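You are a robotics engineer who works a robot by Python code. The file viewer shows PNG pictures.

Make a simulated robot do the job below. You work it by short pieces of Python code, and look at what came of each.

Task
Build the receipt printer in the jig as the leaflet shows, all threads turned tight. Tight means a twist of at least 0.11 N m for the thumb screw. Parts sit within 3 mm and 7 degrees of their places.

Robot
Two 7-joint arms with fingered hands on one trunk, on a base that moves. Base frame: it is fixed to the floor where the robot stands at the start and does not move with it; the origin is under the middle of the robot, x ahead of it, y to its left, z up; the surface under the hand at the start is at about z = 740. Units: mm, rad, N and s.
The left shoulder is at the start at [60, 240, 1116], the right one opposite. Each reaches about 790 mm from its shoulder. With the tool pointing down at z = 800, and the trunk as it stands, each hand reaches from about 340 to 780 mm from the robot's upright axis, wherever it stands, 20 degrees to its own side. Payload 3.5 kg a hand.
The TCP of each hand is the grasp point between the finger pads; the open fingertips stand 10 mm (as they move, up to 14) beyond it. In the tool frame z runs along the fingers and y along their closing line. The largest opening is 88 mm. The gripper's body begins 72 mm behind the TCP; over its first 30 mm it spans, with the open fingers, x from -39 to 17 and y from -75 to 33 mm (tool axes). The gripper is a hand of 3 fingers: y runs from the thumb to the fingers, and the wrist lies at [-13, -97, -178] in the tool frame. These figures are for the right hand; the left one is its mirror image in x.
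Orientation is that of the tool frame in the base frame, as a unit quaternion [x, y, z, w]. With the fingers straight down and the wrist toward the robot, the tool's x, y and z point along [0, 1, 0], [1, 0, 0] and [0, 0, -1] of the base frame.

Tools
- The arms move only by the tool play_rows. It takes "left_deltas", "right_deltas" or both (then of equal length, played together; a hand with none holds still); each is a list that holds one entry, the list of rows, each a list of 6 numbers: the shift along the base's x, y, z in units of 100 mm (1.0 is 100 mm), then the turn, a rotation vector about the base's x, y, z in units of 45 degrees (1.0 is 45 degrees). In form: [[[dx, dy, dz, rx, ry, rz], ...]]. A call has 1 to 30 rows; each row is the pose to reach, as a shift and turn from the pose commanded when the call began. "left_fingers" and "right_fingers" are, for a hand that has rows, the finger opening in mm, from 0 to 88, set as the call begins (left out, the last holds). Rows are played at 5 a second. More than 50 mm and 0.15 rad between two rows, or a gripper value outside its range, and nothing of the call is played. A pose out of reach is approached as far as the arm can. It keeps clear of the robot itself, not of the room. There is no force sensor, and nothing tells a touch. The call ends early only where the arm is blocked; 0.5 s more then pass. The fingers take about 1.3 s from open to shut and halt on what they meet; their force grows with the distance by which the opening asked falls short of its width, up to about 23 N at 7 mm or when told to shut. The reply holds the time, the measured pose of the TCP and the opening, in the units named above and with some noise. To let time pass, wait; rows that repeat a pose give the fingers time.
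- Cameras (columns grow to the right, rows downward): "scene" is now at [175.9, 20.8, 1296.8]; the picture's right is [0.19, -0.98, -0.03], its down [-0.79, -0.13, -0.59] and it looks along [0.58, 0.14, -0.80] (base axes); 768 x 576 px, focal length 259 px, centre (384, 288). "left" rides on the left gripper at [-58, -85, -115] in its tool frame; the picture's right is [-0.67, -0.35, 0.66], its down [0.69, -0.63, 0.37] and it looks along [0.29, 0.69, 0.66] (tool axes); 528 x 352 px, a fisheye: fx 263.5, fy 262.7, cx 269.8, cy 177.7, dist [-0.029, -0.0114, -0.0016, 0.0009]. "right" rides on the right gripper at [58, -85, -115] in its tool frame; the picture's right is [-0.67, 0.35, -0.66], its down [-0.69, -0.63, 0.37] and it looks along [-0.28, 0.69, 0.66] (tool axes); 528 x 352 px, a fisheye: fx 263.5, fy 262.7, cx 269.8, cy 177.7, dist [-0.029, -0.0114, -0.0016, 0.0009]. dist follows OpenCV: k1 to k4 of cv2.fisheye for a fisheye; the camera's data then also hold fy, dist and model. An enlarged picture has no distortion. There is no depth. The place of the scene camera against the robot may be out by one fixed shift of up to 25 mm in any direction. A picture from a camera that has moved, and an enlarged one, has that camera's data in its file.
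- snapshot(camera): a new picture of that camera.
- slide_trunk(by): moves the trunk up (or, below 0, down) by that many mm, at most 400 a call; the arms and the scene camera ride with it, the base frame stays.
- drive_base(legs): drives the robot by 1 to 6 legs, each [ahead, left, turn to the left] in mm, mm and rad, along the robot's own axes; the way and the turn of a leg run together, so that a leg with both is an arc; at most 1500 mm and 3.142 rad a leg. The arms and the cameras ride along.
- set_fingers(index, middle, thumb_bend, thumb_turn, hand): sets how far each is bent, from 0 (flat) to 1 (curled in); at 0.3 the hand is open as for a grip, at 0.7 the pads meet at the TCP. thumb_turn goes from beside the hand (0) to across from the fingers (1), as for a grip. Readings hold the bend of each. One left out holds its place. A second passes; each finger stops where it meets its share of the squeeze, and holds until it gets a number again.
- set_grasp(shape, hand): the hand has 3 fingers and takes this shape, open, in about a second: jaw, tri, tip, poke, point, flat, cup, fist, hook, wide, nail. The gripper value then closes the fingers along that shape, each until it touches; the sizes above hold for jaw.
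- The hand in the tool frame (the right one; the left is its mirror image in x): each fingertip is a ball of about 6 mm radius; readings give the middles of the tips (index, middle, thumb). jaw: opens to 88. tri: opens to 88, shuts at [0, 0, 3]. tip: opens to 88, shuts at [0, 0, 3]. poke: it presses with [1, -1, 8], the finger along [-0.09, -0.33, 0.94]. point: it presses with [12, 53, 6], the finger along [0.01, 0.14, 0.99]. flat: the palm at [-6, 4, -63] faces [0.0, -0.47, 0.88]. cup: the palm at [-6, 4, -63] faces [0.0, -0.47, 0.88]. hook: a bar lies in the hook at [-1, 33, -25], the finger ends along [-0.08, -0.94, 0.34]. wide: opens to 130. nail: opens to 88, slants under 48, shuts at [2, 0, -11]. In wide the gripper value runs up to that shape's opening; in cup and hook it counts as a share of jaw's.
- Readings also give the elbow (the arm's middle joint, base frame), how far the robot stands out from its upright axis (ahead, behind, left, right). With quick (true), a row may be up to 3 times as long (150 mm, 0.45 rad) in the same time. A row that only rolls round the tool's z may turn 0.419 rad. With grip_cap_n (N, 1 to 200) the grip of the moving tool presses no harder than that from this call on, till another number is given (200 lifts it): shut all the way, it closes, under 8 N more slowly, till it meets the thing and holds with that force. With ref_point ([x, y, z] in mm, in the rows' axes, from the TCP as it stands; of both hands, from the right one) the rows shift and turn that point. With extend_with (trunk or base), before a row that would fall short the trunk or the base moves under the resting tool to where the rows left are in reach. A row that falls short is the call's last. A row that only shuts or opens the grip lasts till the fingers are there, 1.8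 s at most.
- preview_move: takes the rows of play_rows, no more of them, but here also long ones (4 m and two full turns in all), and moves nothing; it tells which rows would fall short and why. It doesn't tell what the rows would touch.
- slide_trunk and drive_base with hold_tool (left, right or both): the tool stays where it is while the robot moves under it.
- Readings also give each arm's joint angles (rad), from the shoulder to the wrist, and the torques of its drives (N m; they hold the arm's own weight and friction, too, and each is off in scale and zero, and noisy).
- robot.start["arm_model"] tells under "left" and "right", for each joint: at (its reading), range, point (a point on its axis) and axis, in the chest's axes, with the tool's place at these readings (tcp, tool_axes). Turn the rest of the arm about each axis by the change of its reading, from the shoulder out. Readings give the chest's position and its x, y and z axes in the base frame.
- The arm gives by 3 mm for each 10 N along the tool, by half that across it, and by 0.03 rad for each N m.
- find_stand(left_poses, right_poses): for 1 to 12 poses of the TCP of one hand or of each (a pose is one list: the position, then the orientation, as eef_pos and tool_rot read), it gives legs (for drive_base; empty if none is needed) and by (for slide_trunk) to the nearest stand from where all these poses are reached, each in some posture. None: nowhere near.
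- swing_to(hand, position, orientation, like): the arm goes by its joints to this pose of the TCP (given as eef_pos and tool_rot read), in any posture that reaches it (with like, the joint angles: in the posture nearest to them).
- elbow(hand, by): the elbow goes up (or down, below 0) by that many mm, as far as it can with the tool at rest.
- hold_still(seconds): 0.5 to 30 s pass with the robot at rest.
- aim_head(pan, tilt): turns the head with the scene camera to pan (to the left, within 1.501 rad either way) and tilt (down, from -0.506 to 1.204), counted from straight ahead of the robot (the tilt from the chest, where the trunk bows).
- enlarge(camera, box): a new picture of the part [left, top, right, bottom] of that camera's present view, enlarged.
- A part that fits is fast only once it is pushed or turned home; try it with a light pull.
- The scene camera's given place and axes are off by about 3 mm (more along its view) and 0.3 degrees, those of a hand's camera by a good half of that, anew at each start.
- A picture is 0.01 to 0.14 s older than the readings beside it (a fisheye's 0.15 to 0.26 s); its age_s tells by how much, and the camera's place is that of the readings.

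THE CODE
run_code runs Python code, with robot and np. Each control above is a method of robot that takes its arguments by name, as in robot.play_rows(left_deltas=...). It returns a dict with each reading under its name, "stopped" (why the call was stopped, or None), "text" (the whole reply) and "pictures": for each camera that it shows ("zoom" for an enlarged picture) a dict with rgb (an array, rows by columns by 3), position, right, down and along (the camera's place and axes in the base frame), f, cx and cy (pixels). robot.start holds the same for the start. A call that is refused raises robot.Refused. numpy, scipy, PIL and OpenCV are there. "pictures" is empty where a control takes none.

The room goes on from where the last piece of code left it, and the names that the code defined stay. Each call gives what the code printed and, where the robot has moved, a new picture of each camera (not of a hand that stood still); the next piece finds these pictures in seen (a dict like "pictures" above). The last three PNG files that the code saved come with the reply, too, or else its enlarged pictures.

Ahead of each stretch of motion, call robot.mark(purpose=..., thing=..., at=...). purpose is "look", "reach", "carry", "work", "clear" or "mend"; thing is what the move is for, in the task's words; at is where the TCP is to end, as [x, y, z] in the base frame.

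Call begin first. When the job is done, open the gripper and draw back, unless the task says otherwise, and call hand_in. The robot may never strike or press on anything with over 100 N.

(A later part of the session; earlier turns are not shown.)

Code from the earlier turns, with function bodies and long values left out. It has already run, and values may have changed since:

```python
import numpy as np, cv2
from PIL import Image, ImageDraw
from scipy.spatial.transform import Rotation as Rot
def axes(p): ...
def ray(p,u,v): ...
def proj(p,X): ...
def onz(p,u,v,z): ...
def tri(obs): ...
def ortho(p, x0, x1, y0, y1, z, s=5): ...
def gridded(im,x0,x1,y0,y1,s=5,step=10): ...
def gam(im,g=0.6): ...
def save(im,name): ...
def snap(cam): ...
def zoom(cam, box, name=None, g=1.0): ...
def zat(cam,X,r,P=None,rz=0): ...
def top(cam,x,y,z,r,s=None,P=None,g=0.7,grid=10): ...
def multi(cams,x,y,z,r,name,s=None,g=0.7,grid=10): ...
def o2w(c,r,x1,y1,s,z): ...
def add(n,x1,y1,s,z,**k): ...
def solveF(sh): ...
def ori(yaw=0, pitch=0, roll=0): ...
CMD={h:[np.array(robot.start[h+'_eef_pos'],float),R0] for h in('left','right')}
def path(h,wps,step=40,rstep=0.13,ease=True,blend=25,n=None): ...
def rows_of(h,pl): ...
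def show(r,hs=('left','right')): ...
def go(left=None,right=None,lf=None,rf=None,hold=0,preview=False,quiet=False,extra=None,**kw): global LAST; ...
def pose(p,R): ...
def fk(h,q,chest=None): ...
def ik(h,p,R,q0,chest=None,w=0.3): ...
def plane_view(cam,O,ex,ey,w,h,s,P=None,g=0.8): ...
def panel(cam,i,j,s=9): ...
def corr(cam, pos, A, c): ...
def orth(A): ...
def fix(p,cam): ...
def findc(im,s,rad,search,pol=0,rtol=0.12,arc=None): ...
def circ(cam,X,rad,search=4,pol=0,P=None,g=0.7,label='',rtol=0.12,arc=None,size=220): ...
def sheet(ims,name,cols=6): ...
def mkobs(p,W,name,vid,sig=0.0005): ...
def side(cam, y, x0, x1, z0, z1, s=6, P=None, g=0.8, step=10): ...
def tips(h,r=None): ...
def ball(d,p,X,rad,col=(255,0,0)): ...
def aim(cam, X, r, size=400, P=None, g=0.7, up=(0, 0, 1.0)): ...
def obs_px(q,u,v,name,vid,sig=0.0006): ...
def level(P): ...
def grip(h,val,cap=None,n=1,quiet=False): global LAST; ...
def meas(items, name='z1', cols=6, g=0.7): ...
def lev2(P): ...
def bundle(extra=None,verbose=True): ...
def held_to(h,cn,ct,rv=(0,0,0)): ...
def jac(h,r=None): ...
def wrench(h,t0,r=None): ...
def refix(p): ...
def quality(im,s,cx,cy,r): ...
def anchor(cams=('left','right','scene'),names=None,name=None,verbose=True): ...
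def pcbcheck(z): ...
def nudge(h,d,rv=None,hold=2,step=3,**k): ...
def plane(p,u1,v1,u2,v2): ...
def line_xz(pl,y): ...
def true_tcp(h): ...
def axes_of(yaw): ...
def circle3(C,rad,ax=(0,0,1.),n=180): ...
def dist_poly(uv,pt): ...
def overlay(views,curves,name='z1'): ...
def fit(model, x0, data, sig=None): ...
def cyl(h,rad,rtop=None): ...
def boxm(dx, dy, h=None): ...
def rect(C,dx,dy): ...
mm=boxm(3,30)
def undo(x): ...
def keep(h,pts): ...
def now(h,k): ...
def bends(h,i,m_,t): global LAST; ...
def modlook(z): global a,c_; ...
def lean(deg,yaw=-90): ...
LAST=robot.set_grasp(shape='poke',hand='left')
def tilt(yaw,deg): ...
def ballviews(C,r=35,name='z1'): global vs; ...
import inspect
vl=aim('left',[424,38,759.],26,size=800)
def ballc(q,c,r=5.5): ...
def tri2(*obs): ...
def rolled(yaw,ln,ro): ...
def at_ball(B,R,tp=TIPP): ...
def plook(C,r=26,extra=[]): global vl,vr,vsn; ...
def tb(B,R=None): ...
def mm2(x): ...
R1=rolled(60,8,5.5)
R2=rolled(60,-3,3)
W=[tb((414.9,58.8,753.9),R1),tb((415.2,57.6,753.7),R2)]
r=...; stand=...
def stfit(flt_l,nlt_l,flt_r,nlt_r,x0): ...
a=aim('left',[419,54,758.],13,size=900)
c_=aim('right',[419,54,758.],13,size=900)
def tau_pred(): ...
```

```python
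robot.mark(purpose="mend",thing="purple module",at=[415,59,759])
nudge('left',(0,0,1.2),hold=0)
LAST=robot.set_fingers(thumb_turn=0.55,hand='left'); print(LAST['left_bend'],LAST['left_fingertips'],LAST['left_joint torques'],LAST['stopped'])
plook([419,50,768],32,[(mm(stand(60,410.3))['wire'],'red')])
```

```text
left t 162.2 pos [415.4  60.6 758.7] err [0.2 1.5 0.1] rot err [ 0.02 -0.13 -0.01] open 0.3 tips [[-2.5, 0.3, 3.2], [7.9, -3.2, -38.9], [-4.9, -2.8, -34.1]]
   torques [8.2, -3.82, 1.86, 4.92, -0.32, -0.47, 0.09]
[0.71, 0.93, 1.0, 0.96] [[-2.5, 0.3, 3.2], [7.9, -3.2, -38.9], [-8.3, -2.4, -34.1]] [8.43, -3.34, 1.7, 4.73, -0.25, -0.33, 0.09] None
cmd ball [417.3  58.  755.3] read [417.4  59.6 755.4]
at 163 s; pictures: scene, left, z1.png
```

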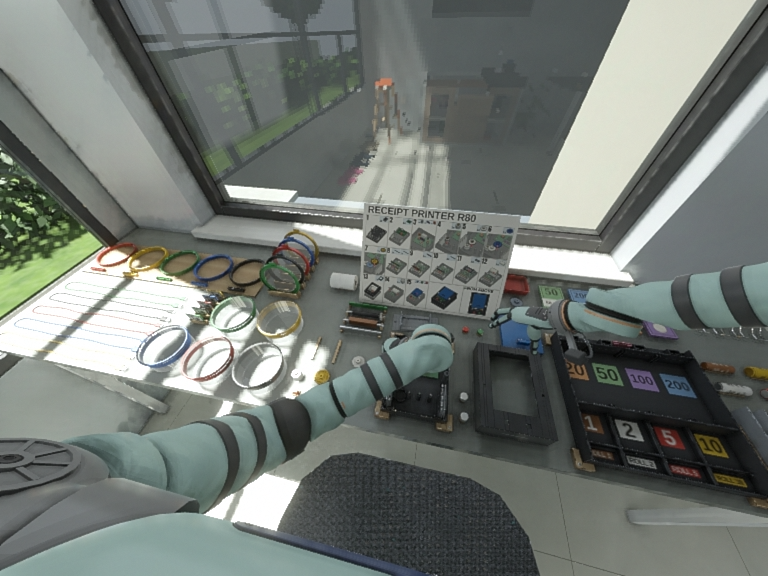

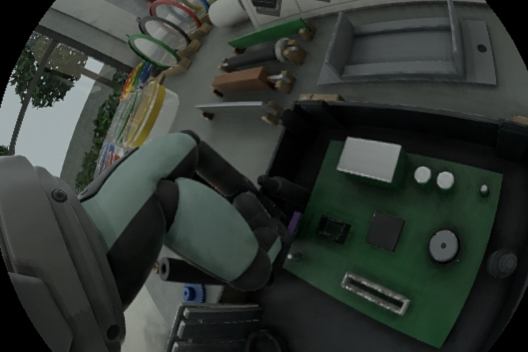

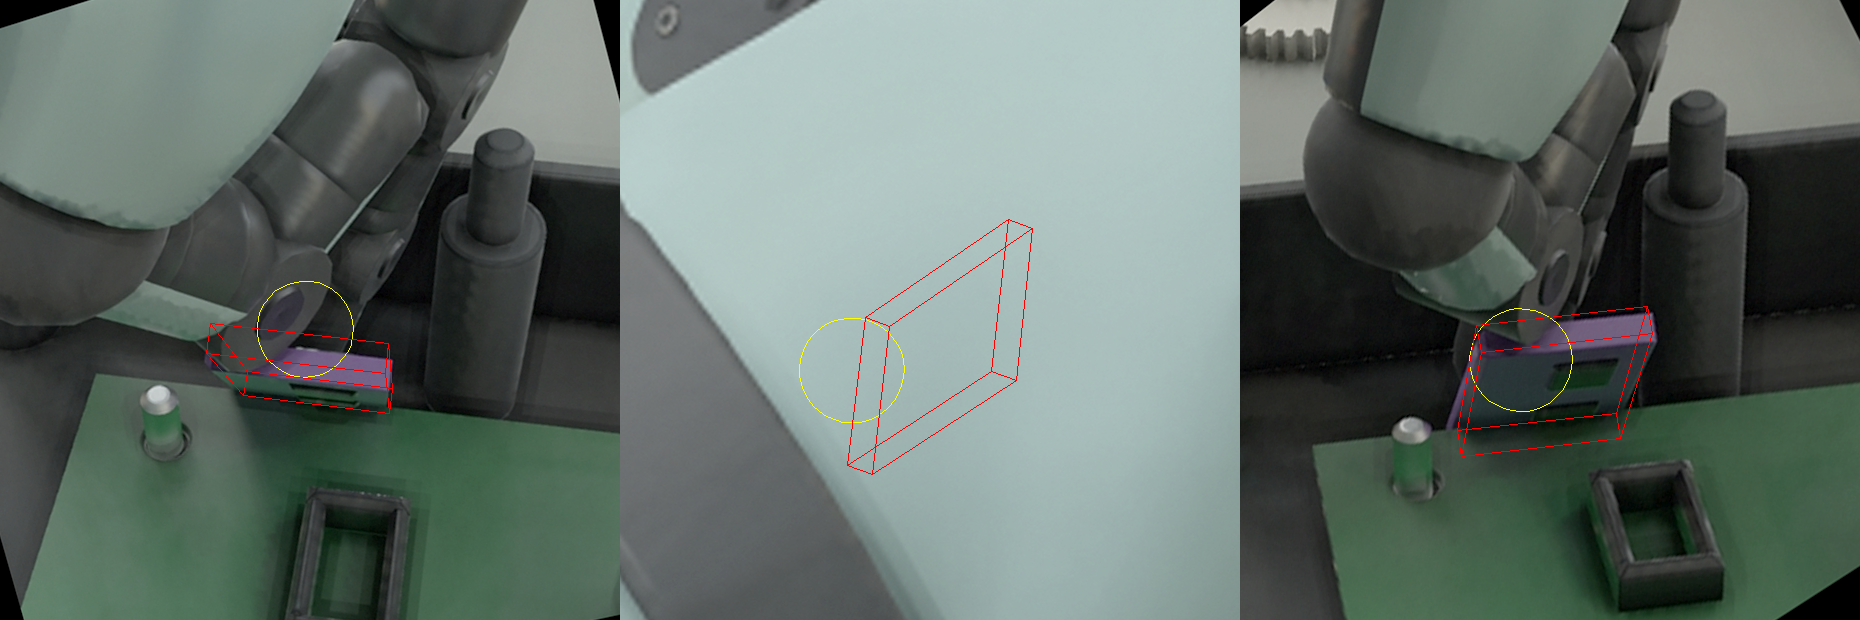

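```python
nudge('left',(0,-0.5,2.5),hold=4)
print(LAST['left_bend'])
plook([419,50,768],32,[(mm(stand(60,410.3))['wire'],'red')])
```

```text
left t 165.0 pos [414.9  58.6 761.5] err [-0.3  0.   0.4] rot err [ 0.02 -0.13 -0.01] open 23.0 tips [[-2.1, 0.3, 1.0], [7.9, -3.2, -38.9], [-12.1, -3.7, -34.1]]
   torques [8.54, -3.18, 1.72, 4.84, -0.32, -0.38, 0.03]
[0.71, 0.93, 1.0, 0.87]
cmd ball [417.1  57.8 760. ] read [416.8  57.8 760.4]
at 165 s; pictures: scene, left, z1.png
```

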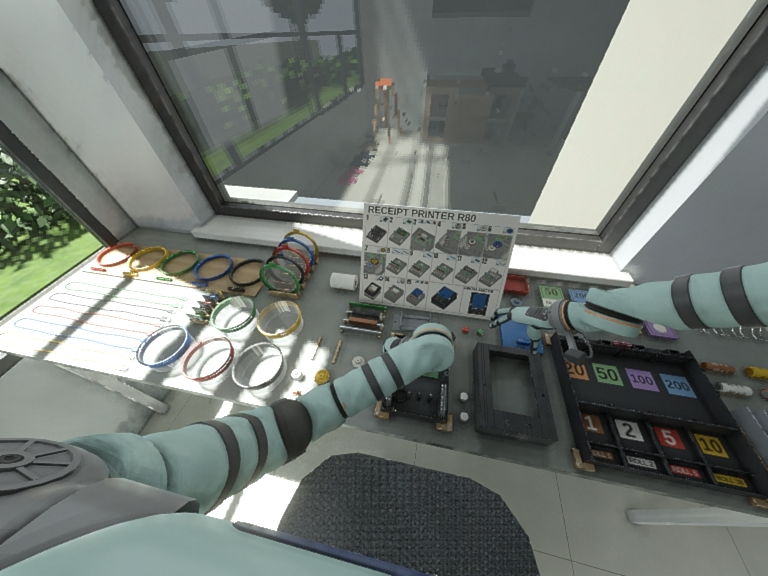

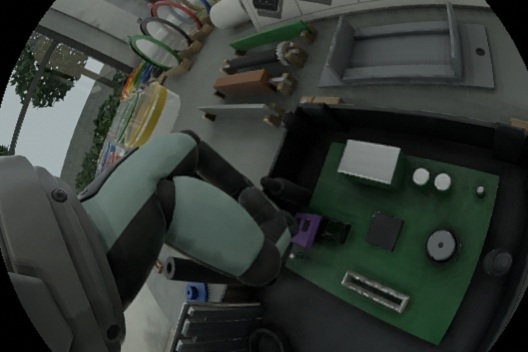

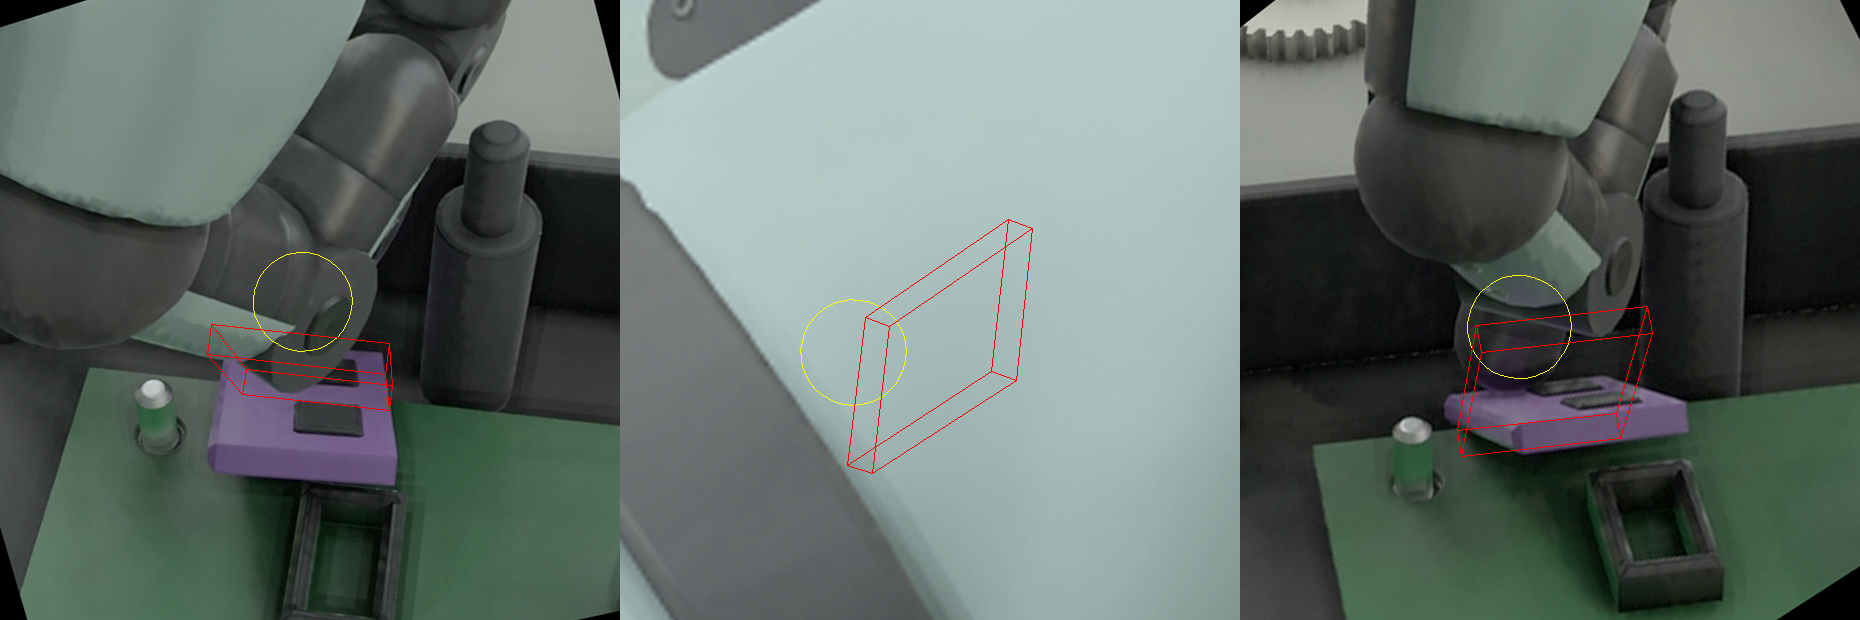

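```python
a=aim('left',[419,50,757.],18,size=900); c_=aim('right',[419,50,757.],18,size=900)
data=[(vl,'flt',[(396,456)]),(vl,'nlt',[(394,484)]),(vl,'flb',[(211,444)]),(vl,'frt',[(386,353)]),(vr,'flt',[(1687-1240,404)]),(vr,'nlt',[(1688-1240,432)]),(vr,'flb',[(1515-1240,428)]),(vr,'frb',[(1446-1240,396)])]
XM6=fit(mm,stand(25),data,sig=np.array([20,20,20,30,30,30,0.05]))
M0=mm(XM6); print({k:np.round(v,1) for k,v in M0.items() if len(k)==3})
Rm=Rot.from_rotvec(np.radians(XM6[3:6])); print('n,l,u',Rm.as_matrix().T.round(2))
overlay([a,c_],[(mm(XM6)['wire'],'red'),(np.array([[397,50.6,753.1],[470,50.6,753.1]]),'cyan')])
```

```text
fit [410.75  43.7  758.83 112.13  37.92 110.33  17.52] res px [ 1.  0.  0.  1.  2.  1. -1. -1. -3. -1. -1.  0. -0. -1.  2.  0.  0. -1.  1. -0.  1. -0.  1.]
{'nlb': array([412.3,  30.3, 765.5]), 'nlt': array([429.7,  31.9, 764.7]), 'nrb': array([409.2,  55.6, 749.6]), 'nrt': array([426.6,  57.2, 748.9]), 'flb': array([412.3,  31.9, 768. ]), 'flt': array([429.7,  33.5, 767.3]), 'frb': array([409.2,  57.1, 752.2]), 'frt': array([426.6,  58.8, 751.4])}
n,l,u [[-0.01  0.53  0.85]
 [ 0.1  -0.84  0.53]
 [ 0.99  0.1  -0.04]]
at 165 s; pictures: z1.png
```

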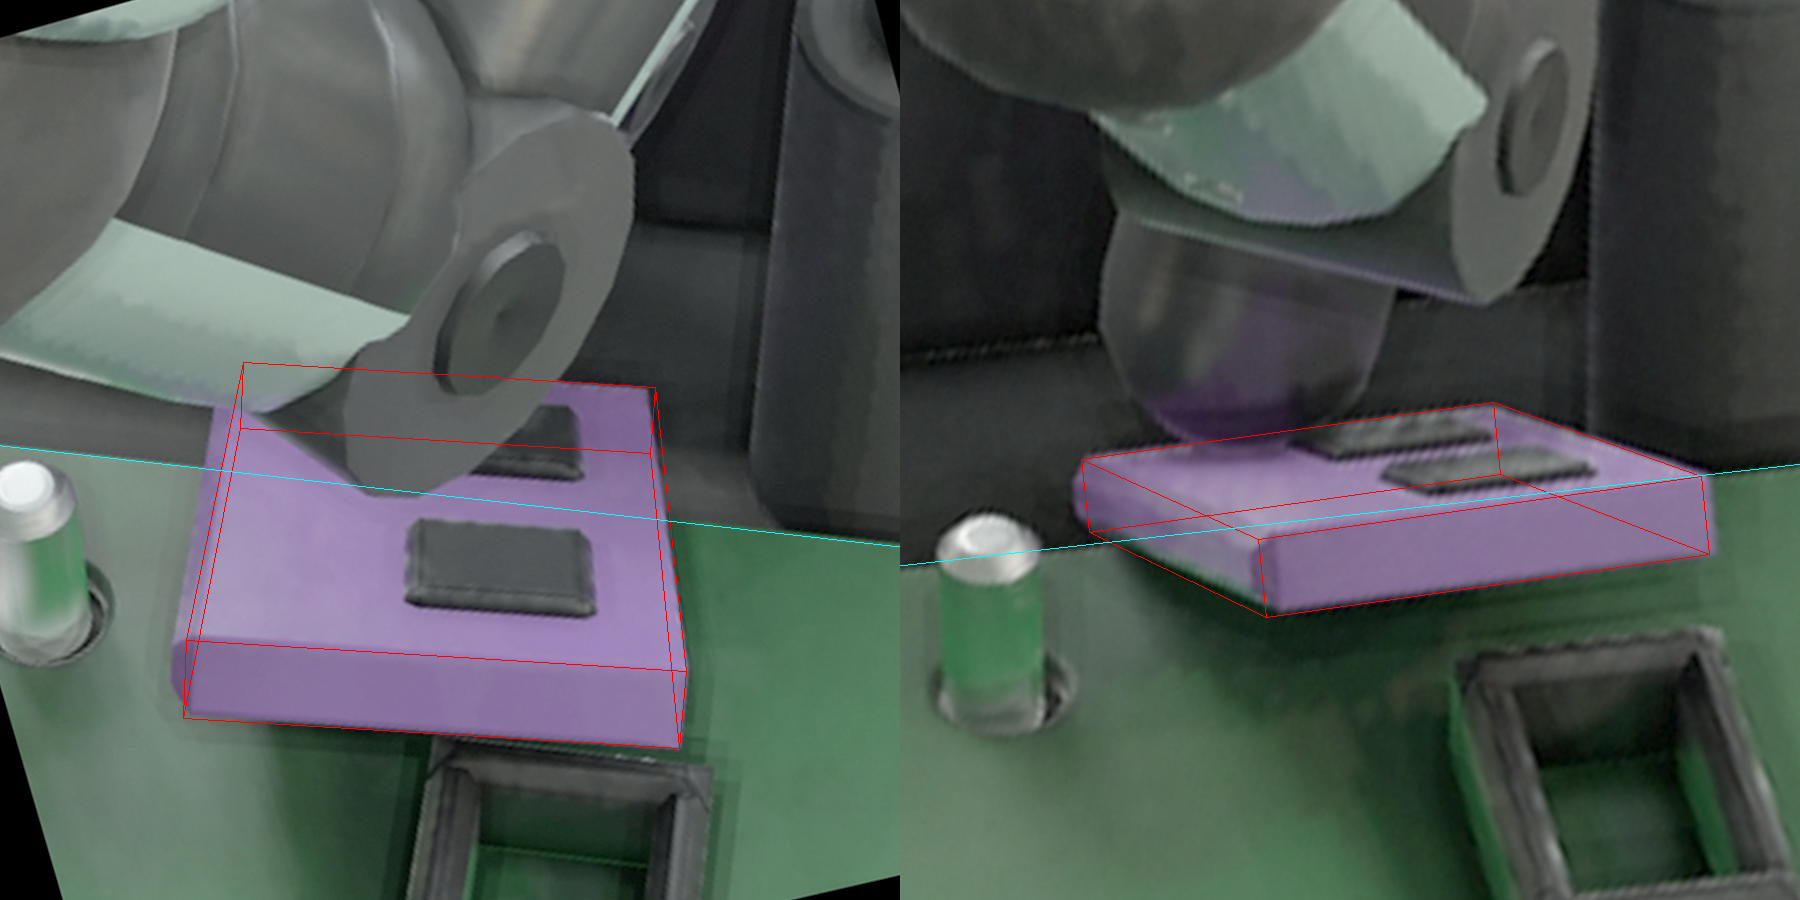

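```python
p=CMD['left'][0]
WL=[(p+[0,0,75],None),((455,150,860),ori(10)),((478,215,840),ori(-50))]
robot.mark(purpose="mend",thing="purple module",at=[478,215,840])
go(left=[(p+[0,0,5],None)],step=1.7,ease=False,quiet=True)
r=go(left=WL,preview=True)
if 'every row is in reach' in r['text']:
    go(left=WL,hold=0)
    LAST=robot.set_grasp(shape='tip',hand='right'); print(LAST['right_fingertips'],LAST['right_opening'])
    anchor(('left','right','scene'))
    vl=aim('left',[419,48,757.],24,size=620); vsn=aim('scene',[419,48,757.],24,size=620); vr=aim('right',[419,48,757.],24,size=620)
    overlay([vl,vsn,vr],[(mm(XM6)['wire'],'red')])
```

```text
18 every row is in reach
left fingertips at the last pose, as now bent (base frame): [[476.0, 214.0, 838.0], [482.0, 223.0, 879.0], [464.0, 209.0, 875.0]]
left t 170.7 pos [477.6 214.3 838.6] err [-0.4 -0.7 -1.4] rot err [-0.25  0.03 -0.01] open 33.0 tips [[-2.1, 0.3, 1.0], [7.9, -3.2, -38.9], [-26.5, -2.2, -39.3]]
[[0.5, 49.2, 2.6], [-6.7, -3.1, -38.0], [-0.1, -49.9, 1.4]] 87.2
left anchors ['postL', 'nailFL', 'white', 'blue'] corr [-0.46 -0.55 -0.39] [ 0.1  0.7 -1.4] res [0.13 0.15 0.13 0.14]
right anchors ['postL', 'postR', 'nailBR', 'nailFL', 'nailFR', 'crR', 'white', 'screwA', 'screwB'] corr [-0.52 -0.2   0.61] [-1.3 -0.  -0.3] res [0.01 0.01 0.05 0.05 0.07 0.04 0.05 0.01 0.03]
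scene anchors ['postL', 'postR', 'nailBR', 'nailFL', 'nailFR', 'crR', 'white', 'blue', 'screwA', 'screwB'] corr [-0.16  0.16 -0.02] [ 0.1  0.  -0.3] res [0.03 0.06 0.11 0.02 0.13 0.13 0.05 0.08 0.03 0.04]
at 172 s; pictures: scene, left, z1.png
```

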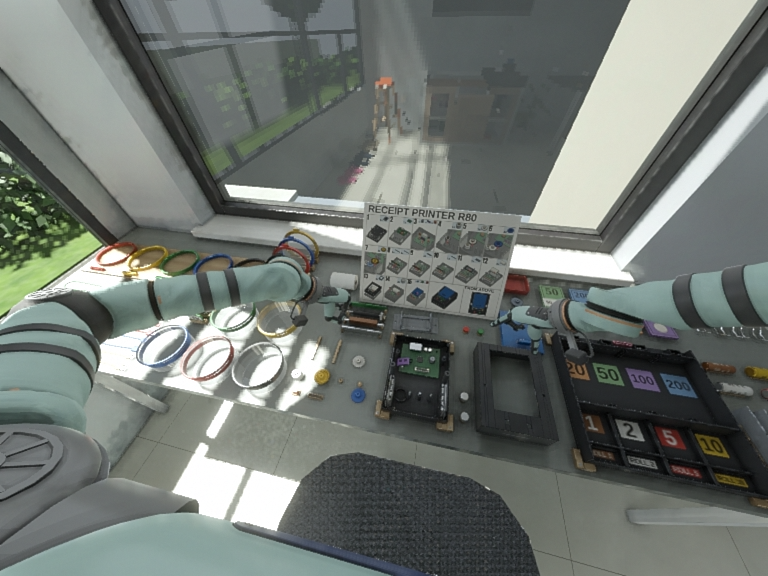

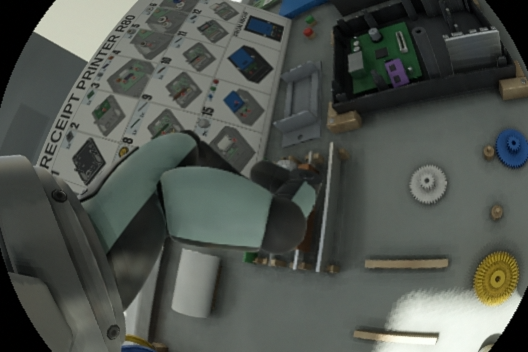

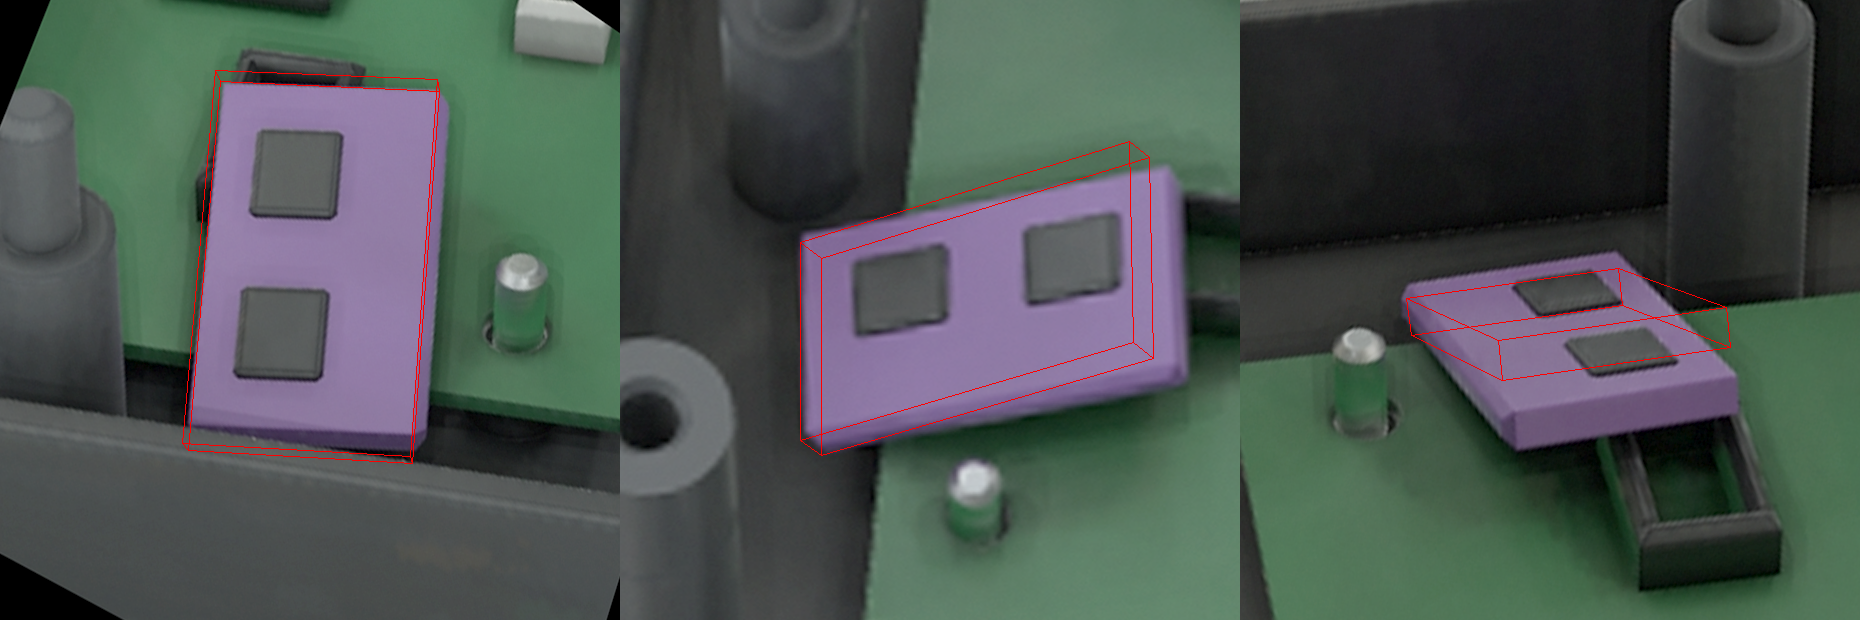

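```python
data=[(vl,'flt',[(222,84)]),(vl,'frt',[(192,408)]),(vl,'frb',[(424,432)]),(vl,'flb',[(446,92)]),(vr,'flt',[(1735-1240,375)]),(vr,'nlt',[(1738-1240,413)]),(vr,'flb',[(1509-1240,412)]),(vr,'frt',[(1619-1240,252)]),(vr,'frb',[(1401-1240,285)]),(vsn,'frt',[(801-620,233)]),(vsn,'flt',[(1168-620,167)])]
XM7=fit(mm,XM6,data,sig=np.array([20,20,20,30,30,30,0.5]))
M0=mm(XM7); print({k:np.round(v,1) for k,v in M0.items() if len(k)==3})
Rm=Rot.from_rotvec(np.radians(XM7[3:6])); print('n,l,u',Rm.as_matrix().T.round(2))
RR=tilt(90,-12); print(RR.apply([0,0,1]),RR.apply([0,1,0]))
TR=np.array([0.7,39.0,3.5])
WR=[((440,-90,872),ori(75)),at_ball((417.5,58,800),RR,TR),at_ball((417.5,60.2,764),RR,TR)]
r=go(right=WR,preview=True)
print(robot.start['arm_model']['right'])
```

```text
fit [410.41  41.93 757.68 120.91  27.49 118.61  17.77] res px [ 1. -1. -4. 15. -4.  1. -1. -1.  1.  0.  0. -0. -3.  2. -4. -2. -1. -1.  2.  2.  1. -1. -0. -0. -0.  1. -1.  1.  1.]
{'nlb': array([412.3,  27.4, 761.1]), 'nlt': array([429.9,  29.5, 760.4]), 'nrb': array([408.6,  55.5, 751.4]), 'nrt': array([426.2,  57.6, 750.7]), 'flb': array([412.3,  28.3, 764. ]), 'flt': array([429.9,  30.4, 763.3]), 'frb': array([408.6,  56.5, 754.2]), 'frt': array([426.2,  58.6, 753.6])}
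n,l,u [[-0.    0.33  0.95]
 [ 0.12 -0.94  0.32]
 [ 0.99  0.12 -0.04]]
[-0.         -0.20791169 -0.9781476 ] [ 0.          0.9781476  -0.20791169]
9 every row is in reach
right fingertips at the last pose, as now bent (base frame): [[418.0, 70.0, 763.0], [426.0, 28.0, 813.0], [419.0, -27.0, 785.0]]
{'at': [2.3253, 0.78156, -1.90799, 2.09387, -2.21186, 1.27828, -1.60239], 'range': [[-1.15192, 2.96706], [-0.40143, 2.56563], [-2.56563, 2.56563], [0.03491, 2.51327], [-2.86234, 2.86234], [-2.86234, 2.86234], [-3.00197, 3.00197]], 'point': [[36.8, -174.6, 0.6], [51.2, -232.1, 32.6], [109.4, -255.9, 97.5], [260.8, -288.0, 243.4], [298.6, -206.0, 210.9], [328.0, -42.9, 109.3], [368.3, -42.9, 71.9]], 'axis': [[-0.0006, -0.9557, 0.2942], [0.6869, -0.2142, -0.6945], [0.6438, -0.264, 0.7182], [-0.5367, 0.5132, 0.6697], [0.1509, 0.8393, -0.5223], [-0.2228, 0.0297, -0.9744], [0.7325, 0.0003, -0.6808]], 'slides': [False, False, False, False, False, False, False], 'tcp': [454.5, -30.0, -48.7], 'tool_axes': [[0.0015, 1.0, 0.002], [0.9845, -0.0018, 0.1753], [0.1753, 0.0017, -0.9845]]}
at 172 s; pictures: scene
```

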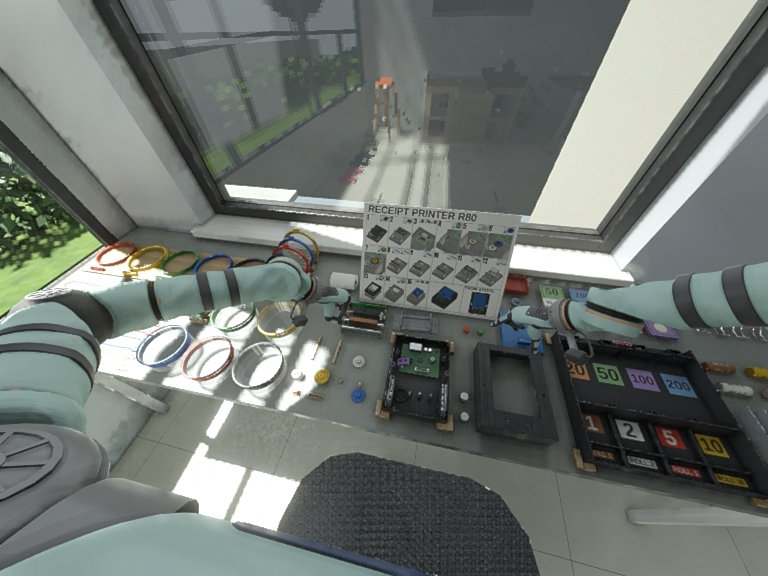

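```python
WR=[((440,-90,872),ori(75)),at_ball((416.5,57,810),RR,TR),at_ball((416.5,59.5,765),RR,TR)]
robot.mark(purpose="mend",thing="purple module",at=list(WR[-1][0].round()))
r=go(right=WR,rf=67,hold=3,blend=15,extra=dict(grip_cap_n=5))
def rlook(C,r=26,extra=[],i=0):
    global vl,vsn,vr,Bc
    anchor(('left','right','scene'),verbose=False)
    vl=aim('left',C,r,size=620); vsn=aim('scene',C,r,size=620); vr=aim('right',C,r,size=620)
    R=CMD['right'][1]; T=np.array(LAST['right_fingertips'])
    Bc=CMD['right'][0]+R.apply(T[i]); print('cmd ball',Bc.round(1),'read',tips('right')[i].round(1),'cam',(true_tcp('right')+R.apply(T[i])).round(1))
    ims=[]
    for q in (vl,vsn,vr):
        I=Image.fromarray(q['rgb']); d=ImageDraw.Draw(I)
        for cv,col in [(ballc(q,Bc),'yellow')]+extra: d.line([tuple(u) for u in proj(q,cv)],fill=col)
        ims.append(np.array(I))
    save(np.hstack(ims),'z1')
rlook([419,55,772],34)
```

```text
right t 174.8 pos [416.1  20.6 777.2] err [-1.1 -1.5  0.7] rot err [-0.05 -0.11  0.01] open 69.5 tips [[0.4, 39.6, 4.6], [-7.7, -2.7, -39.3], [0.1, -40.2, 3.2]]
cmd ball [416.8  59.9 763.8] read [415.7  58.4 764.4] cam [414.6  60.6 764.1]
at 175 s; pictures: scene, right, z1.png
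```

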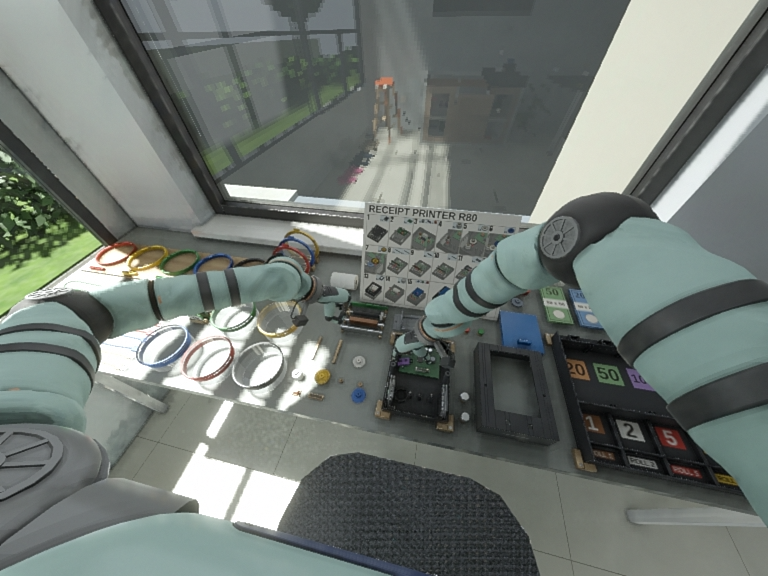

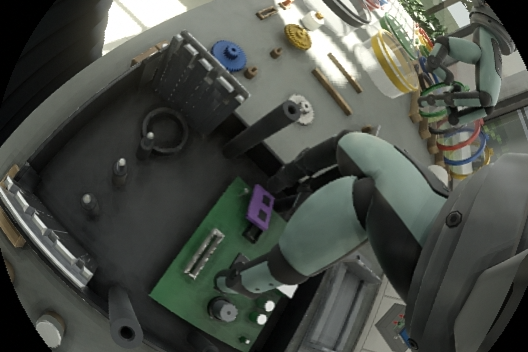

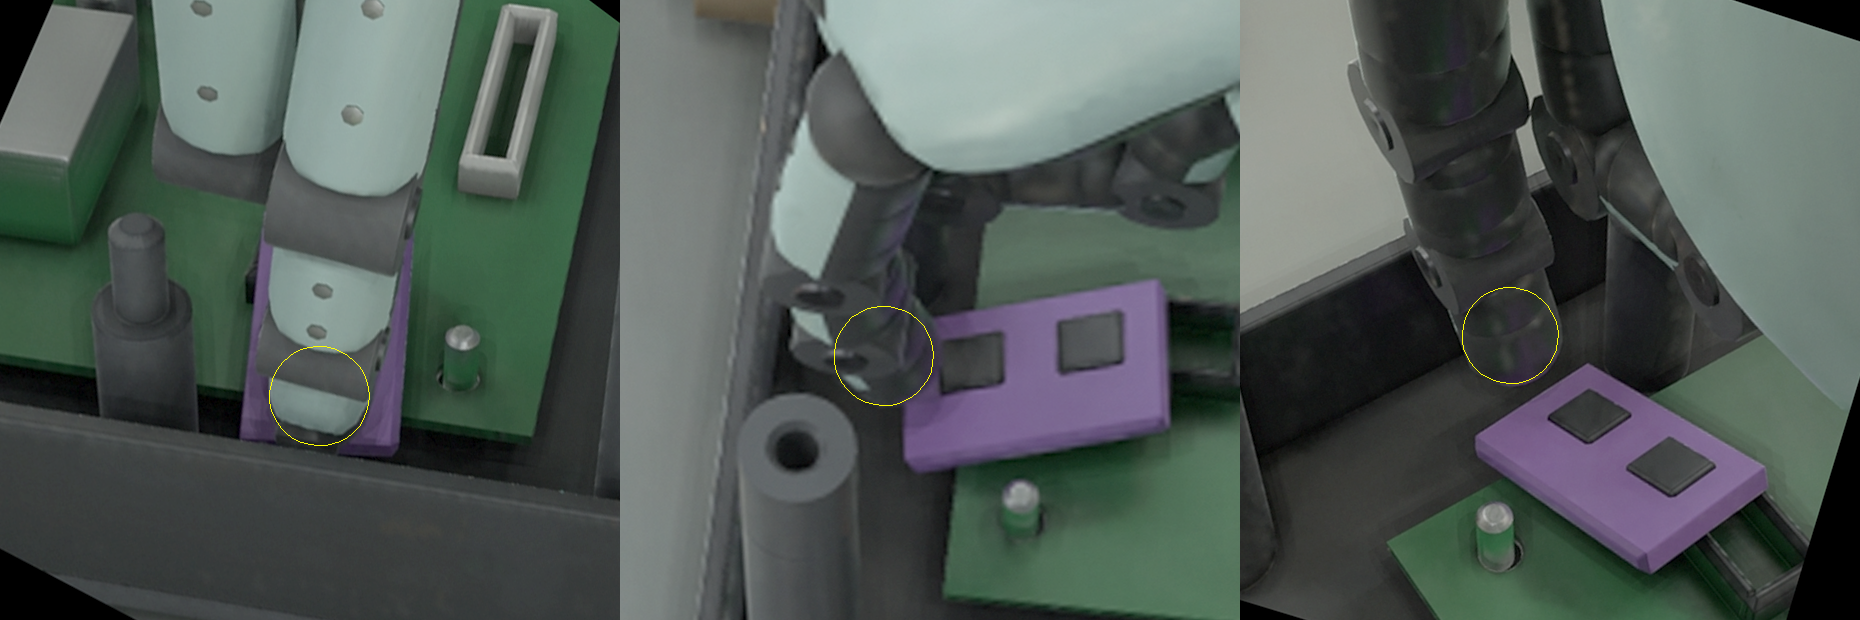

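```python
print('distal disc',tri2((vsn,(230,358)),(vr,(188,268)),(vl,(384,350))))
print('middle disc',tri2((vsn,(200,295)),(vr,(140,122)),(vl,(412,210))))
print('mid finger PIP disc',tri2((vsn,(328,203)),(vr,(322,155))))
print('mid finger DIP disc',tri2((vsn,(541,205)),(vr,(463,280))))
print('ball',tri2((vr,(270,337)),(vl,(315,405)),(vsn,(262,358))))
t0r=LAST['right_joint torques']
```

```text
distal disc (array([409.30049269,  63.40057398, 776.64123372]), np.float64(0.9213496338069593))
middle disc (array([406.33589321,  65.64862116, 798.2495362 ]), np.float64(0.4366342626625739))
mid finger PIP disc (array([419.13534171,  53.03829331, 797.54202947]), np.float64(0.023698163939326545))
mid finger DIP disc (array([419.19773168,  30.52251703, 801.13836382]), np.float64(0.19215220899777402))
ball (array([417.10938165,  60.24800203, 762.7510549 ]), np.float64(0.17013568814296023))
at 175 s; pictures: none, as the robot has not moved
```

```python
TR=np.array(LAST['right_fingertips'][0]); BOR=np.array([0.2,0.4,-0.7])
RR=Rot.from_euler('y',-3,degrees=True)*tilt(90,-9)
def rb(B,R=None): return at_ball(np.array(B,float)-BOR,R if R is not None else CMD['right'][1],TR)
robot.mark(purpose="mend",thing="purple module",at=list(rb((415.5,59.7,752.5),RR)[0].round()))
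r=go(right=[rb((415.5,59.5,759.5),RR),rb((415.5,59.7,752.6),RR)],step=1.6,rstep=0.035,blend=0,ease=False,hold=3)
print(wrench('right',t0r))
rlook([419,52,762],26,[(mm(stand(70,409))['wire'],'red')])
```

```text
right t 177.4 pos [416.2  20.1 765.4] err [ 1.1 -0.8  1.4] rot err [0.05 0.01 0.01] open 66.2 tips [[0.3, 39.3, 2.3], [-7.7, -2.7, -39.3], [0.1, -40.2, 3.2]]
(array([ 1.07, -4.18, -0.49,  1.29,  0.01,  0.03]), array([-0.4, -2.7,  2.6]))
cmd ball [415.3  59.4 755.6] read [416.3  58.6 757. ] cam [415.4  59.8 756.1]
at 177 s; pictures: scene, right, z1.png
```

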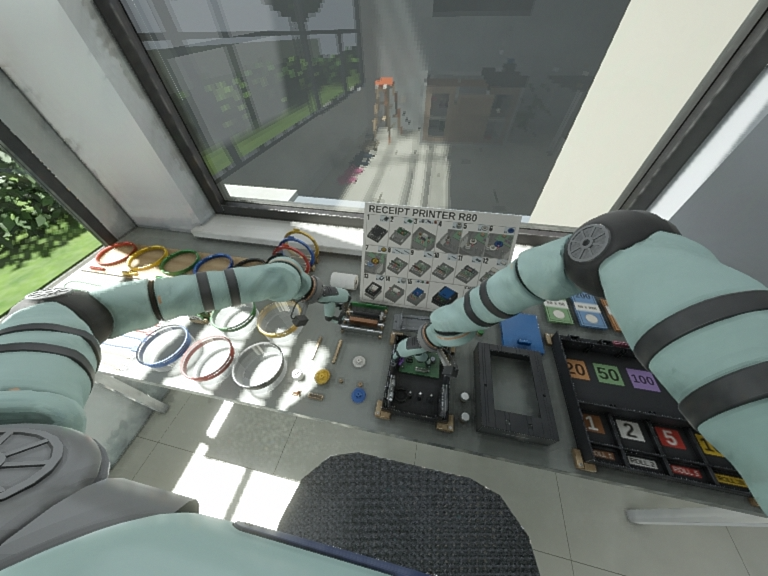

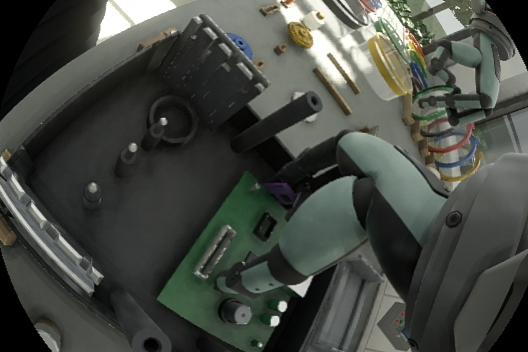

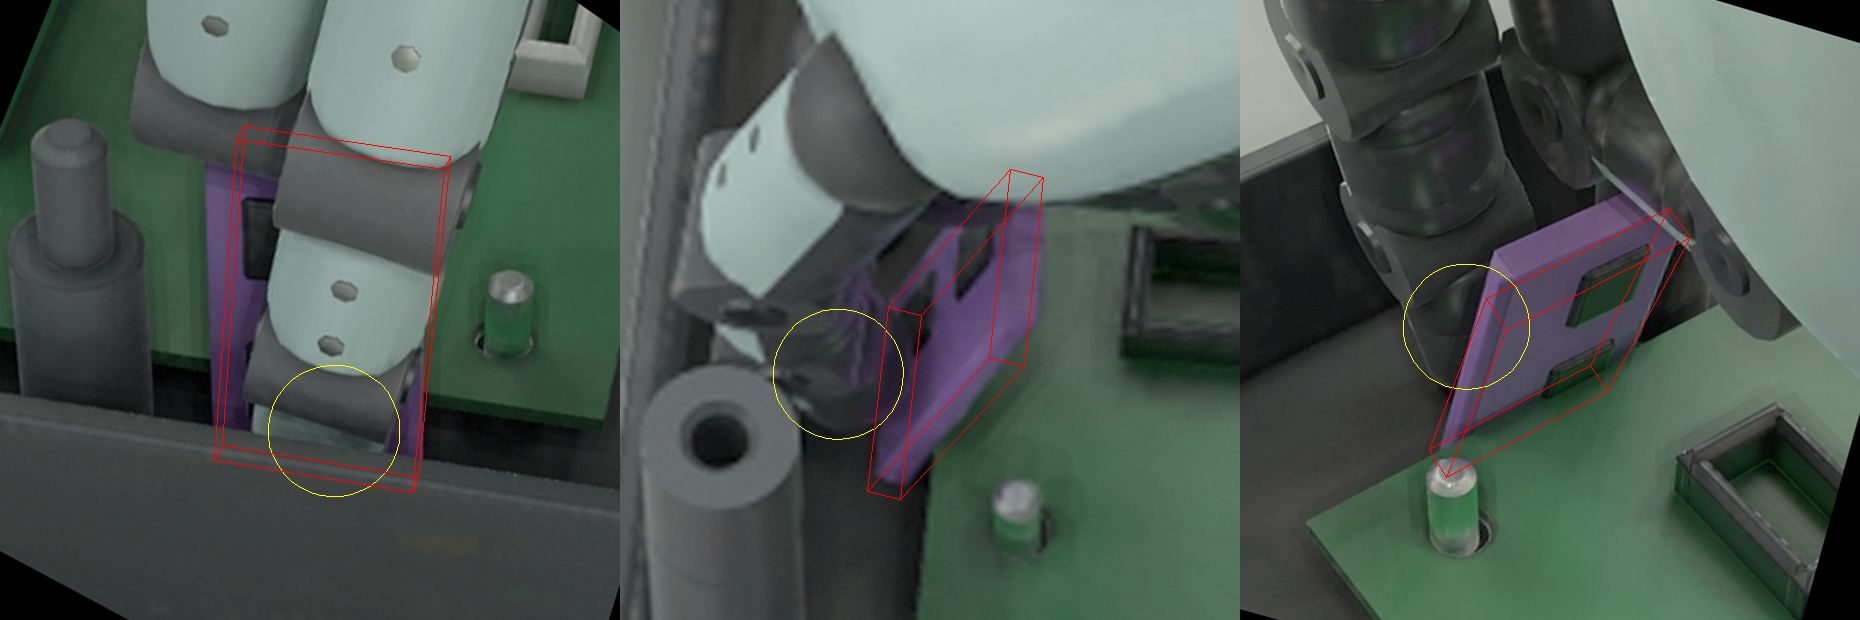

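```python
a=aim('right',[419,50,765.],16,size=900); s_=aim('scene',[417,52,760.],16,size=900)
data=[(vr,'flb',[(1492-1240,252)]),(vr,'nlb',[(1508-1240,282)]),(vr,'flt',[(1630-1240,191)]),(vr,'fb',[(1444-1240,442)]),(vsn,'frb',[(873-620,478)]),(vsn,'nrb',[(896-620,487)]),(vsn,'nlb',[(1040-620,320)]),(vl,'ft',[(206,180),(212,420)])]
XM8=fit(mm,stand(70,409),data,sig=np.array([20,20,20,30,30,30,0.05]))
M0=mm(XM8); print({k:np.round(v,1) for k,v in M0.items() if len(k)==3})
Rm=Rot.from_rotvec(np.radians(XM8[3:6])); print('n,l,u',Rm.as_matrix().T.round(2))
overlay([a,s_],[(mm(XM8)['wire'],'red')])
```

```text
fit [410.57  50.94 760.95  84.8   59.9   72.69  17.48] res px [  0.  -0.   2.   0.  56.  -2.  -3.  -1.   0.  10.   1. -46.  12.   2.  -2.   0.   0.   0.   0.   0.  -1.  -1.]
{'nlb': array([411.1,  45.9, 775.1]), 'nlt': array([428.4,  44.1, 773.9]), 'nrb': array([409.7,  53.1, 746.1]), 'nrt': array([427. ,  51.3, 744.8]), 'flb': array([411.4,  48.8, 775.8]), 'flt': array([428.8,  47. , 774.6]), 'frb': array([410.1,  56. , 746.8]), 'frt': array([427.4,  54.2, 745.5])}
n,l,u [[ 0.12  0.97  0.23]
 [ 0.05 -0.24  0.97]
 [ 0.99 -0.1  -0.07]]
at 177 s; pictures: z1.png
```

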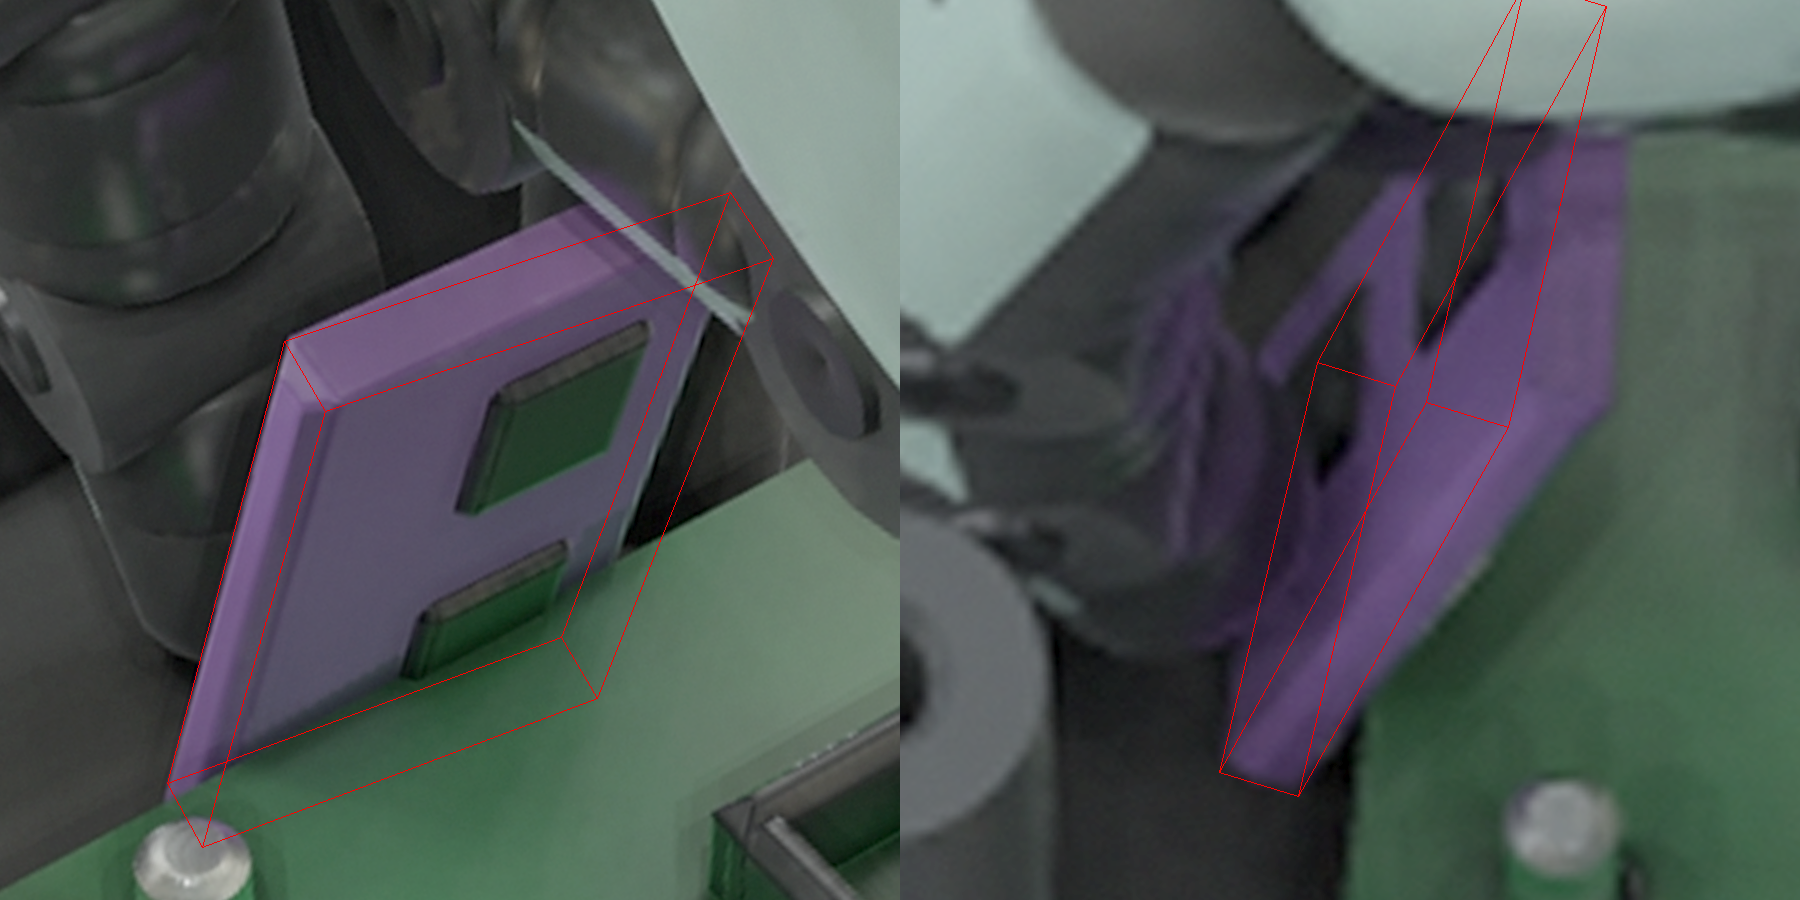

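```python
data=[(a,'flb',[(287,340)]),(a,'nlb',[(320,412)]),(a,'fl',[(575,208)]),(a,'nl',[(660,262)]),(a,'nt',[(706,315),(620,550)]),(a,'fb',[(170,795)]),
      (s_,'frb',[(325,775)]),(s_,'nrb',[(400,795)]),(s_,'nlb',[(715,408)]),(s_,'nl',[(732,140)]),(s_,'nb',[(580,570)])]
XM8=fit(mm2,stand(70,409),data,sig=np.array([20,20,20,30,30,30,0.05]))
M0=mm(XM8); print({k:np.round(v,1) for k,v in M0.items() if len(k)==3})
Rm=Rot.from_rotvec(np.radians(XM8[3:6])); print('n,l,u',Rm.as_matrix().T.round(2))
overlay([a,s_],[(mm(XM8)['wire'],'red'),(ballc(a,[415.5,59.6,755.5]),'yellow')])
print('ball',tri2((a,(232,540)),(s_,(255,505))))
```

```text
fit [408.7   49.19 764.98  85.81  61.26  81.35  17.5 ] res px [ -1.  -2.  15.   0.  -1.  -1.   4. -35. -74.   1.  -1.   5.  -1. -23.  25.  10.   2.  -0.  -0.   1.   0.   0.  -0.   0.]
{'nlb': array([409.5,  42.9, 778.6]), 'nlt': array([427. ,  42.9, 777.7]), 'nrb': array([407.9,  52.7, 750.3]), 'nrt': array([425.3,  52.7, 749.4]), 'flb': array([409.5,  45.7, 779.6]), 'flt': array([427. ,  45.7, 778.6]), 'frb': array([407.9,  55.5, 751.3]), 'frt': array([425.4,  55.6, 750.3])}
n,l,u [[ 0.02  0.94  0.33]
 [ 0.05 -0.33  0.94]
 [ 1.    0.   -0.06]]
ball (array([415.83363343,  58.93752991, 754.92131068]), np.float64(0.6564593637603555))
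at 177 s; pictures: z1.png
```

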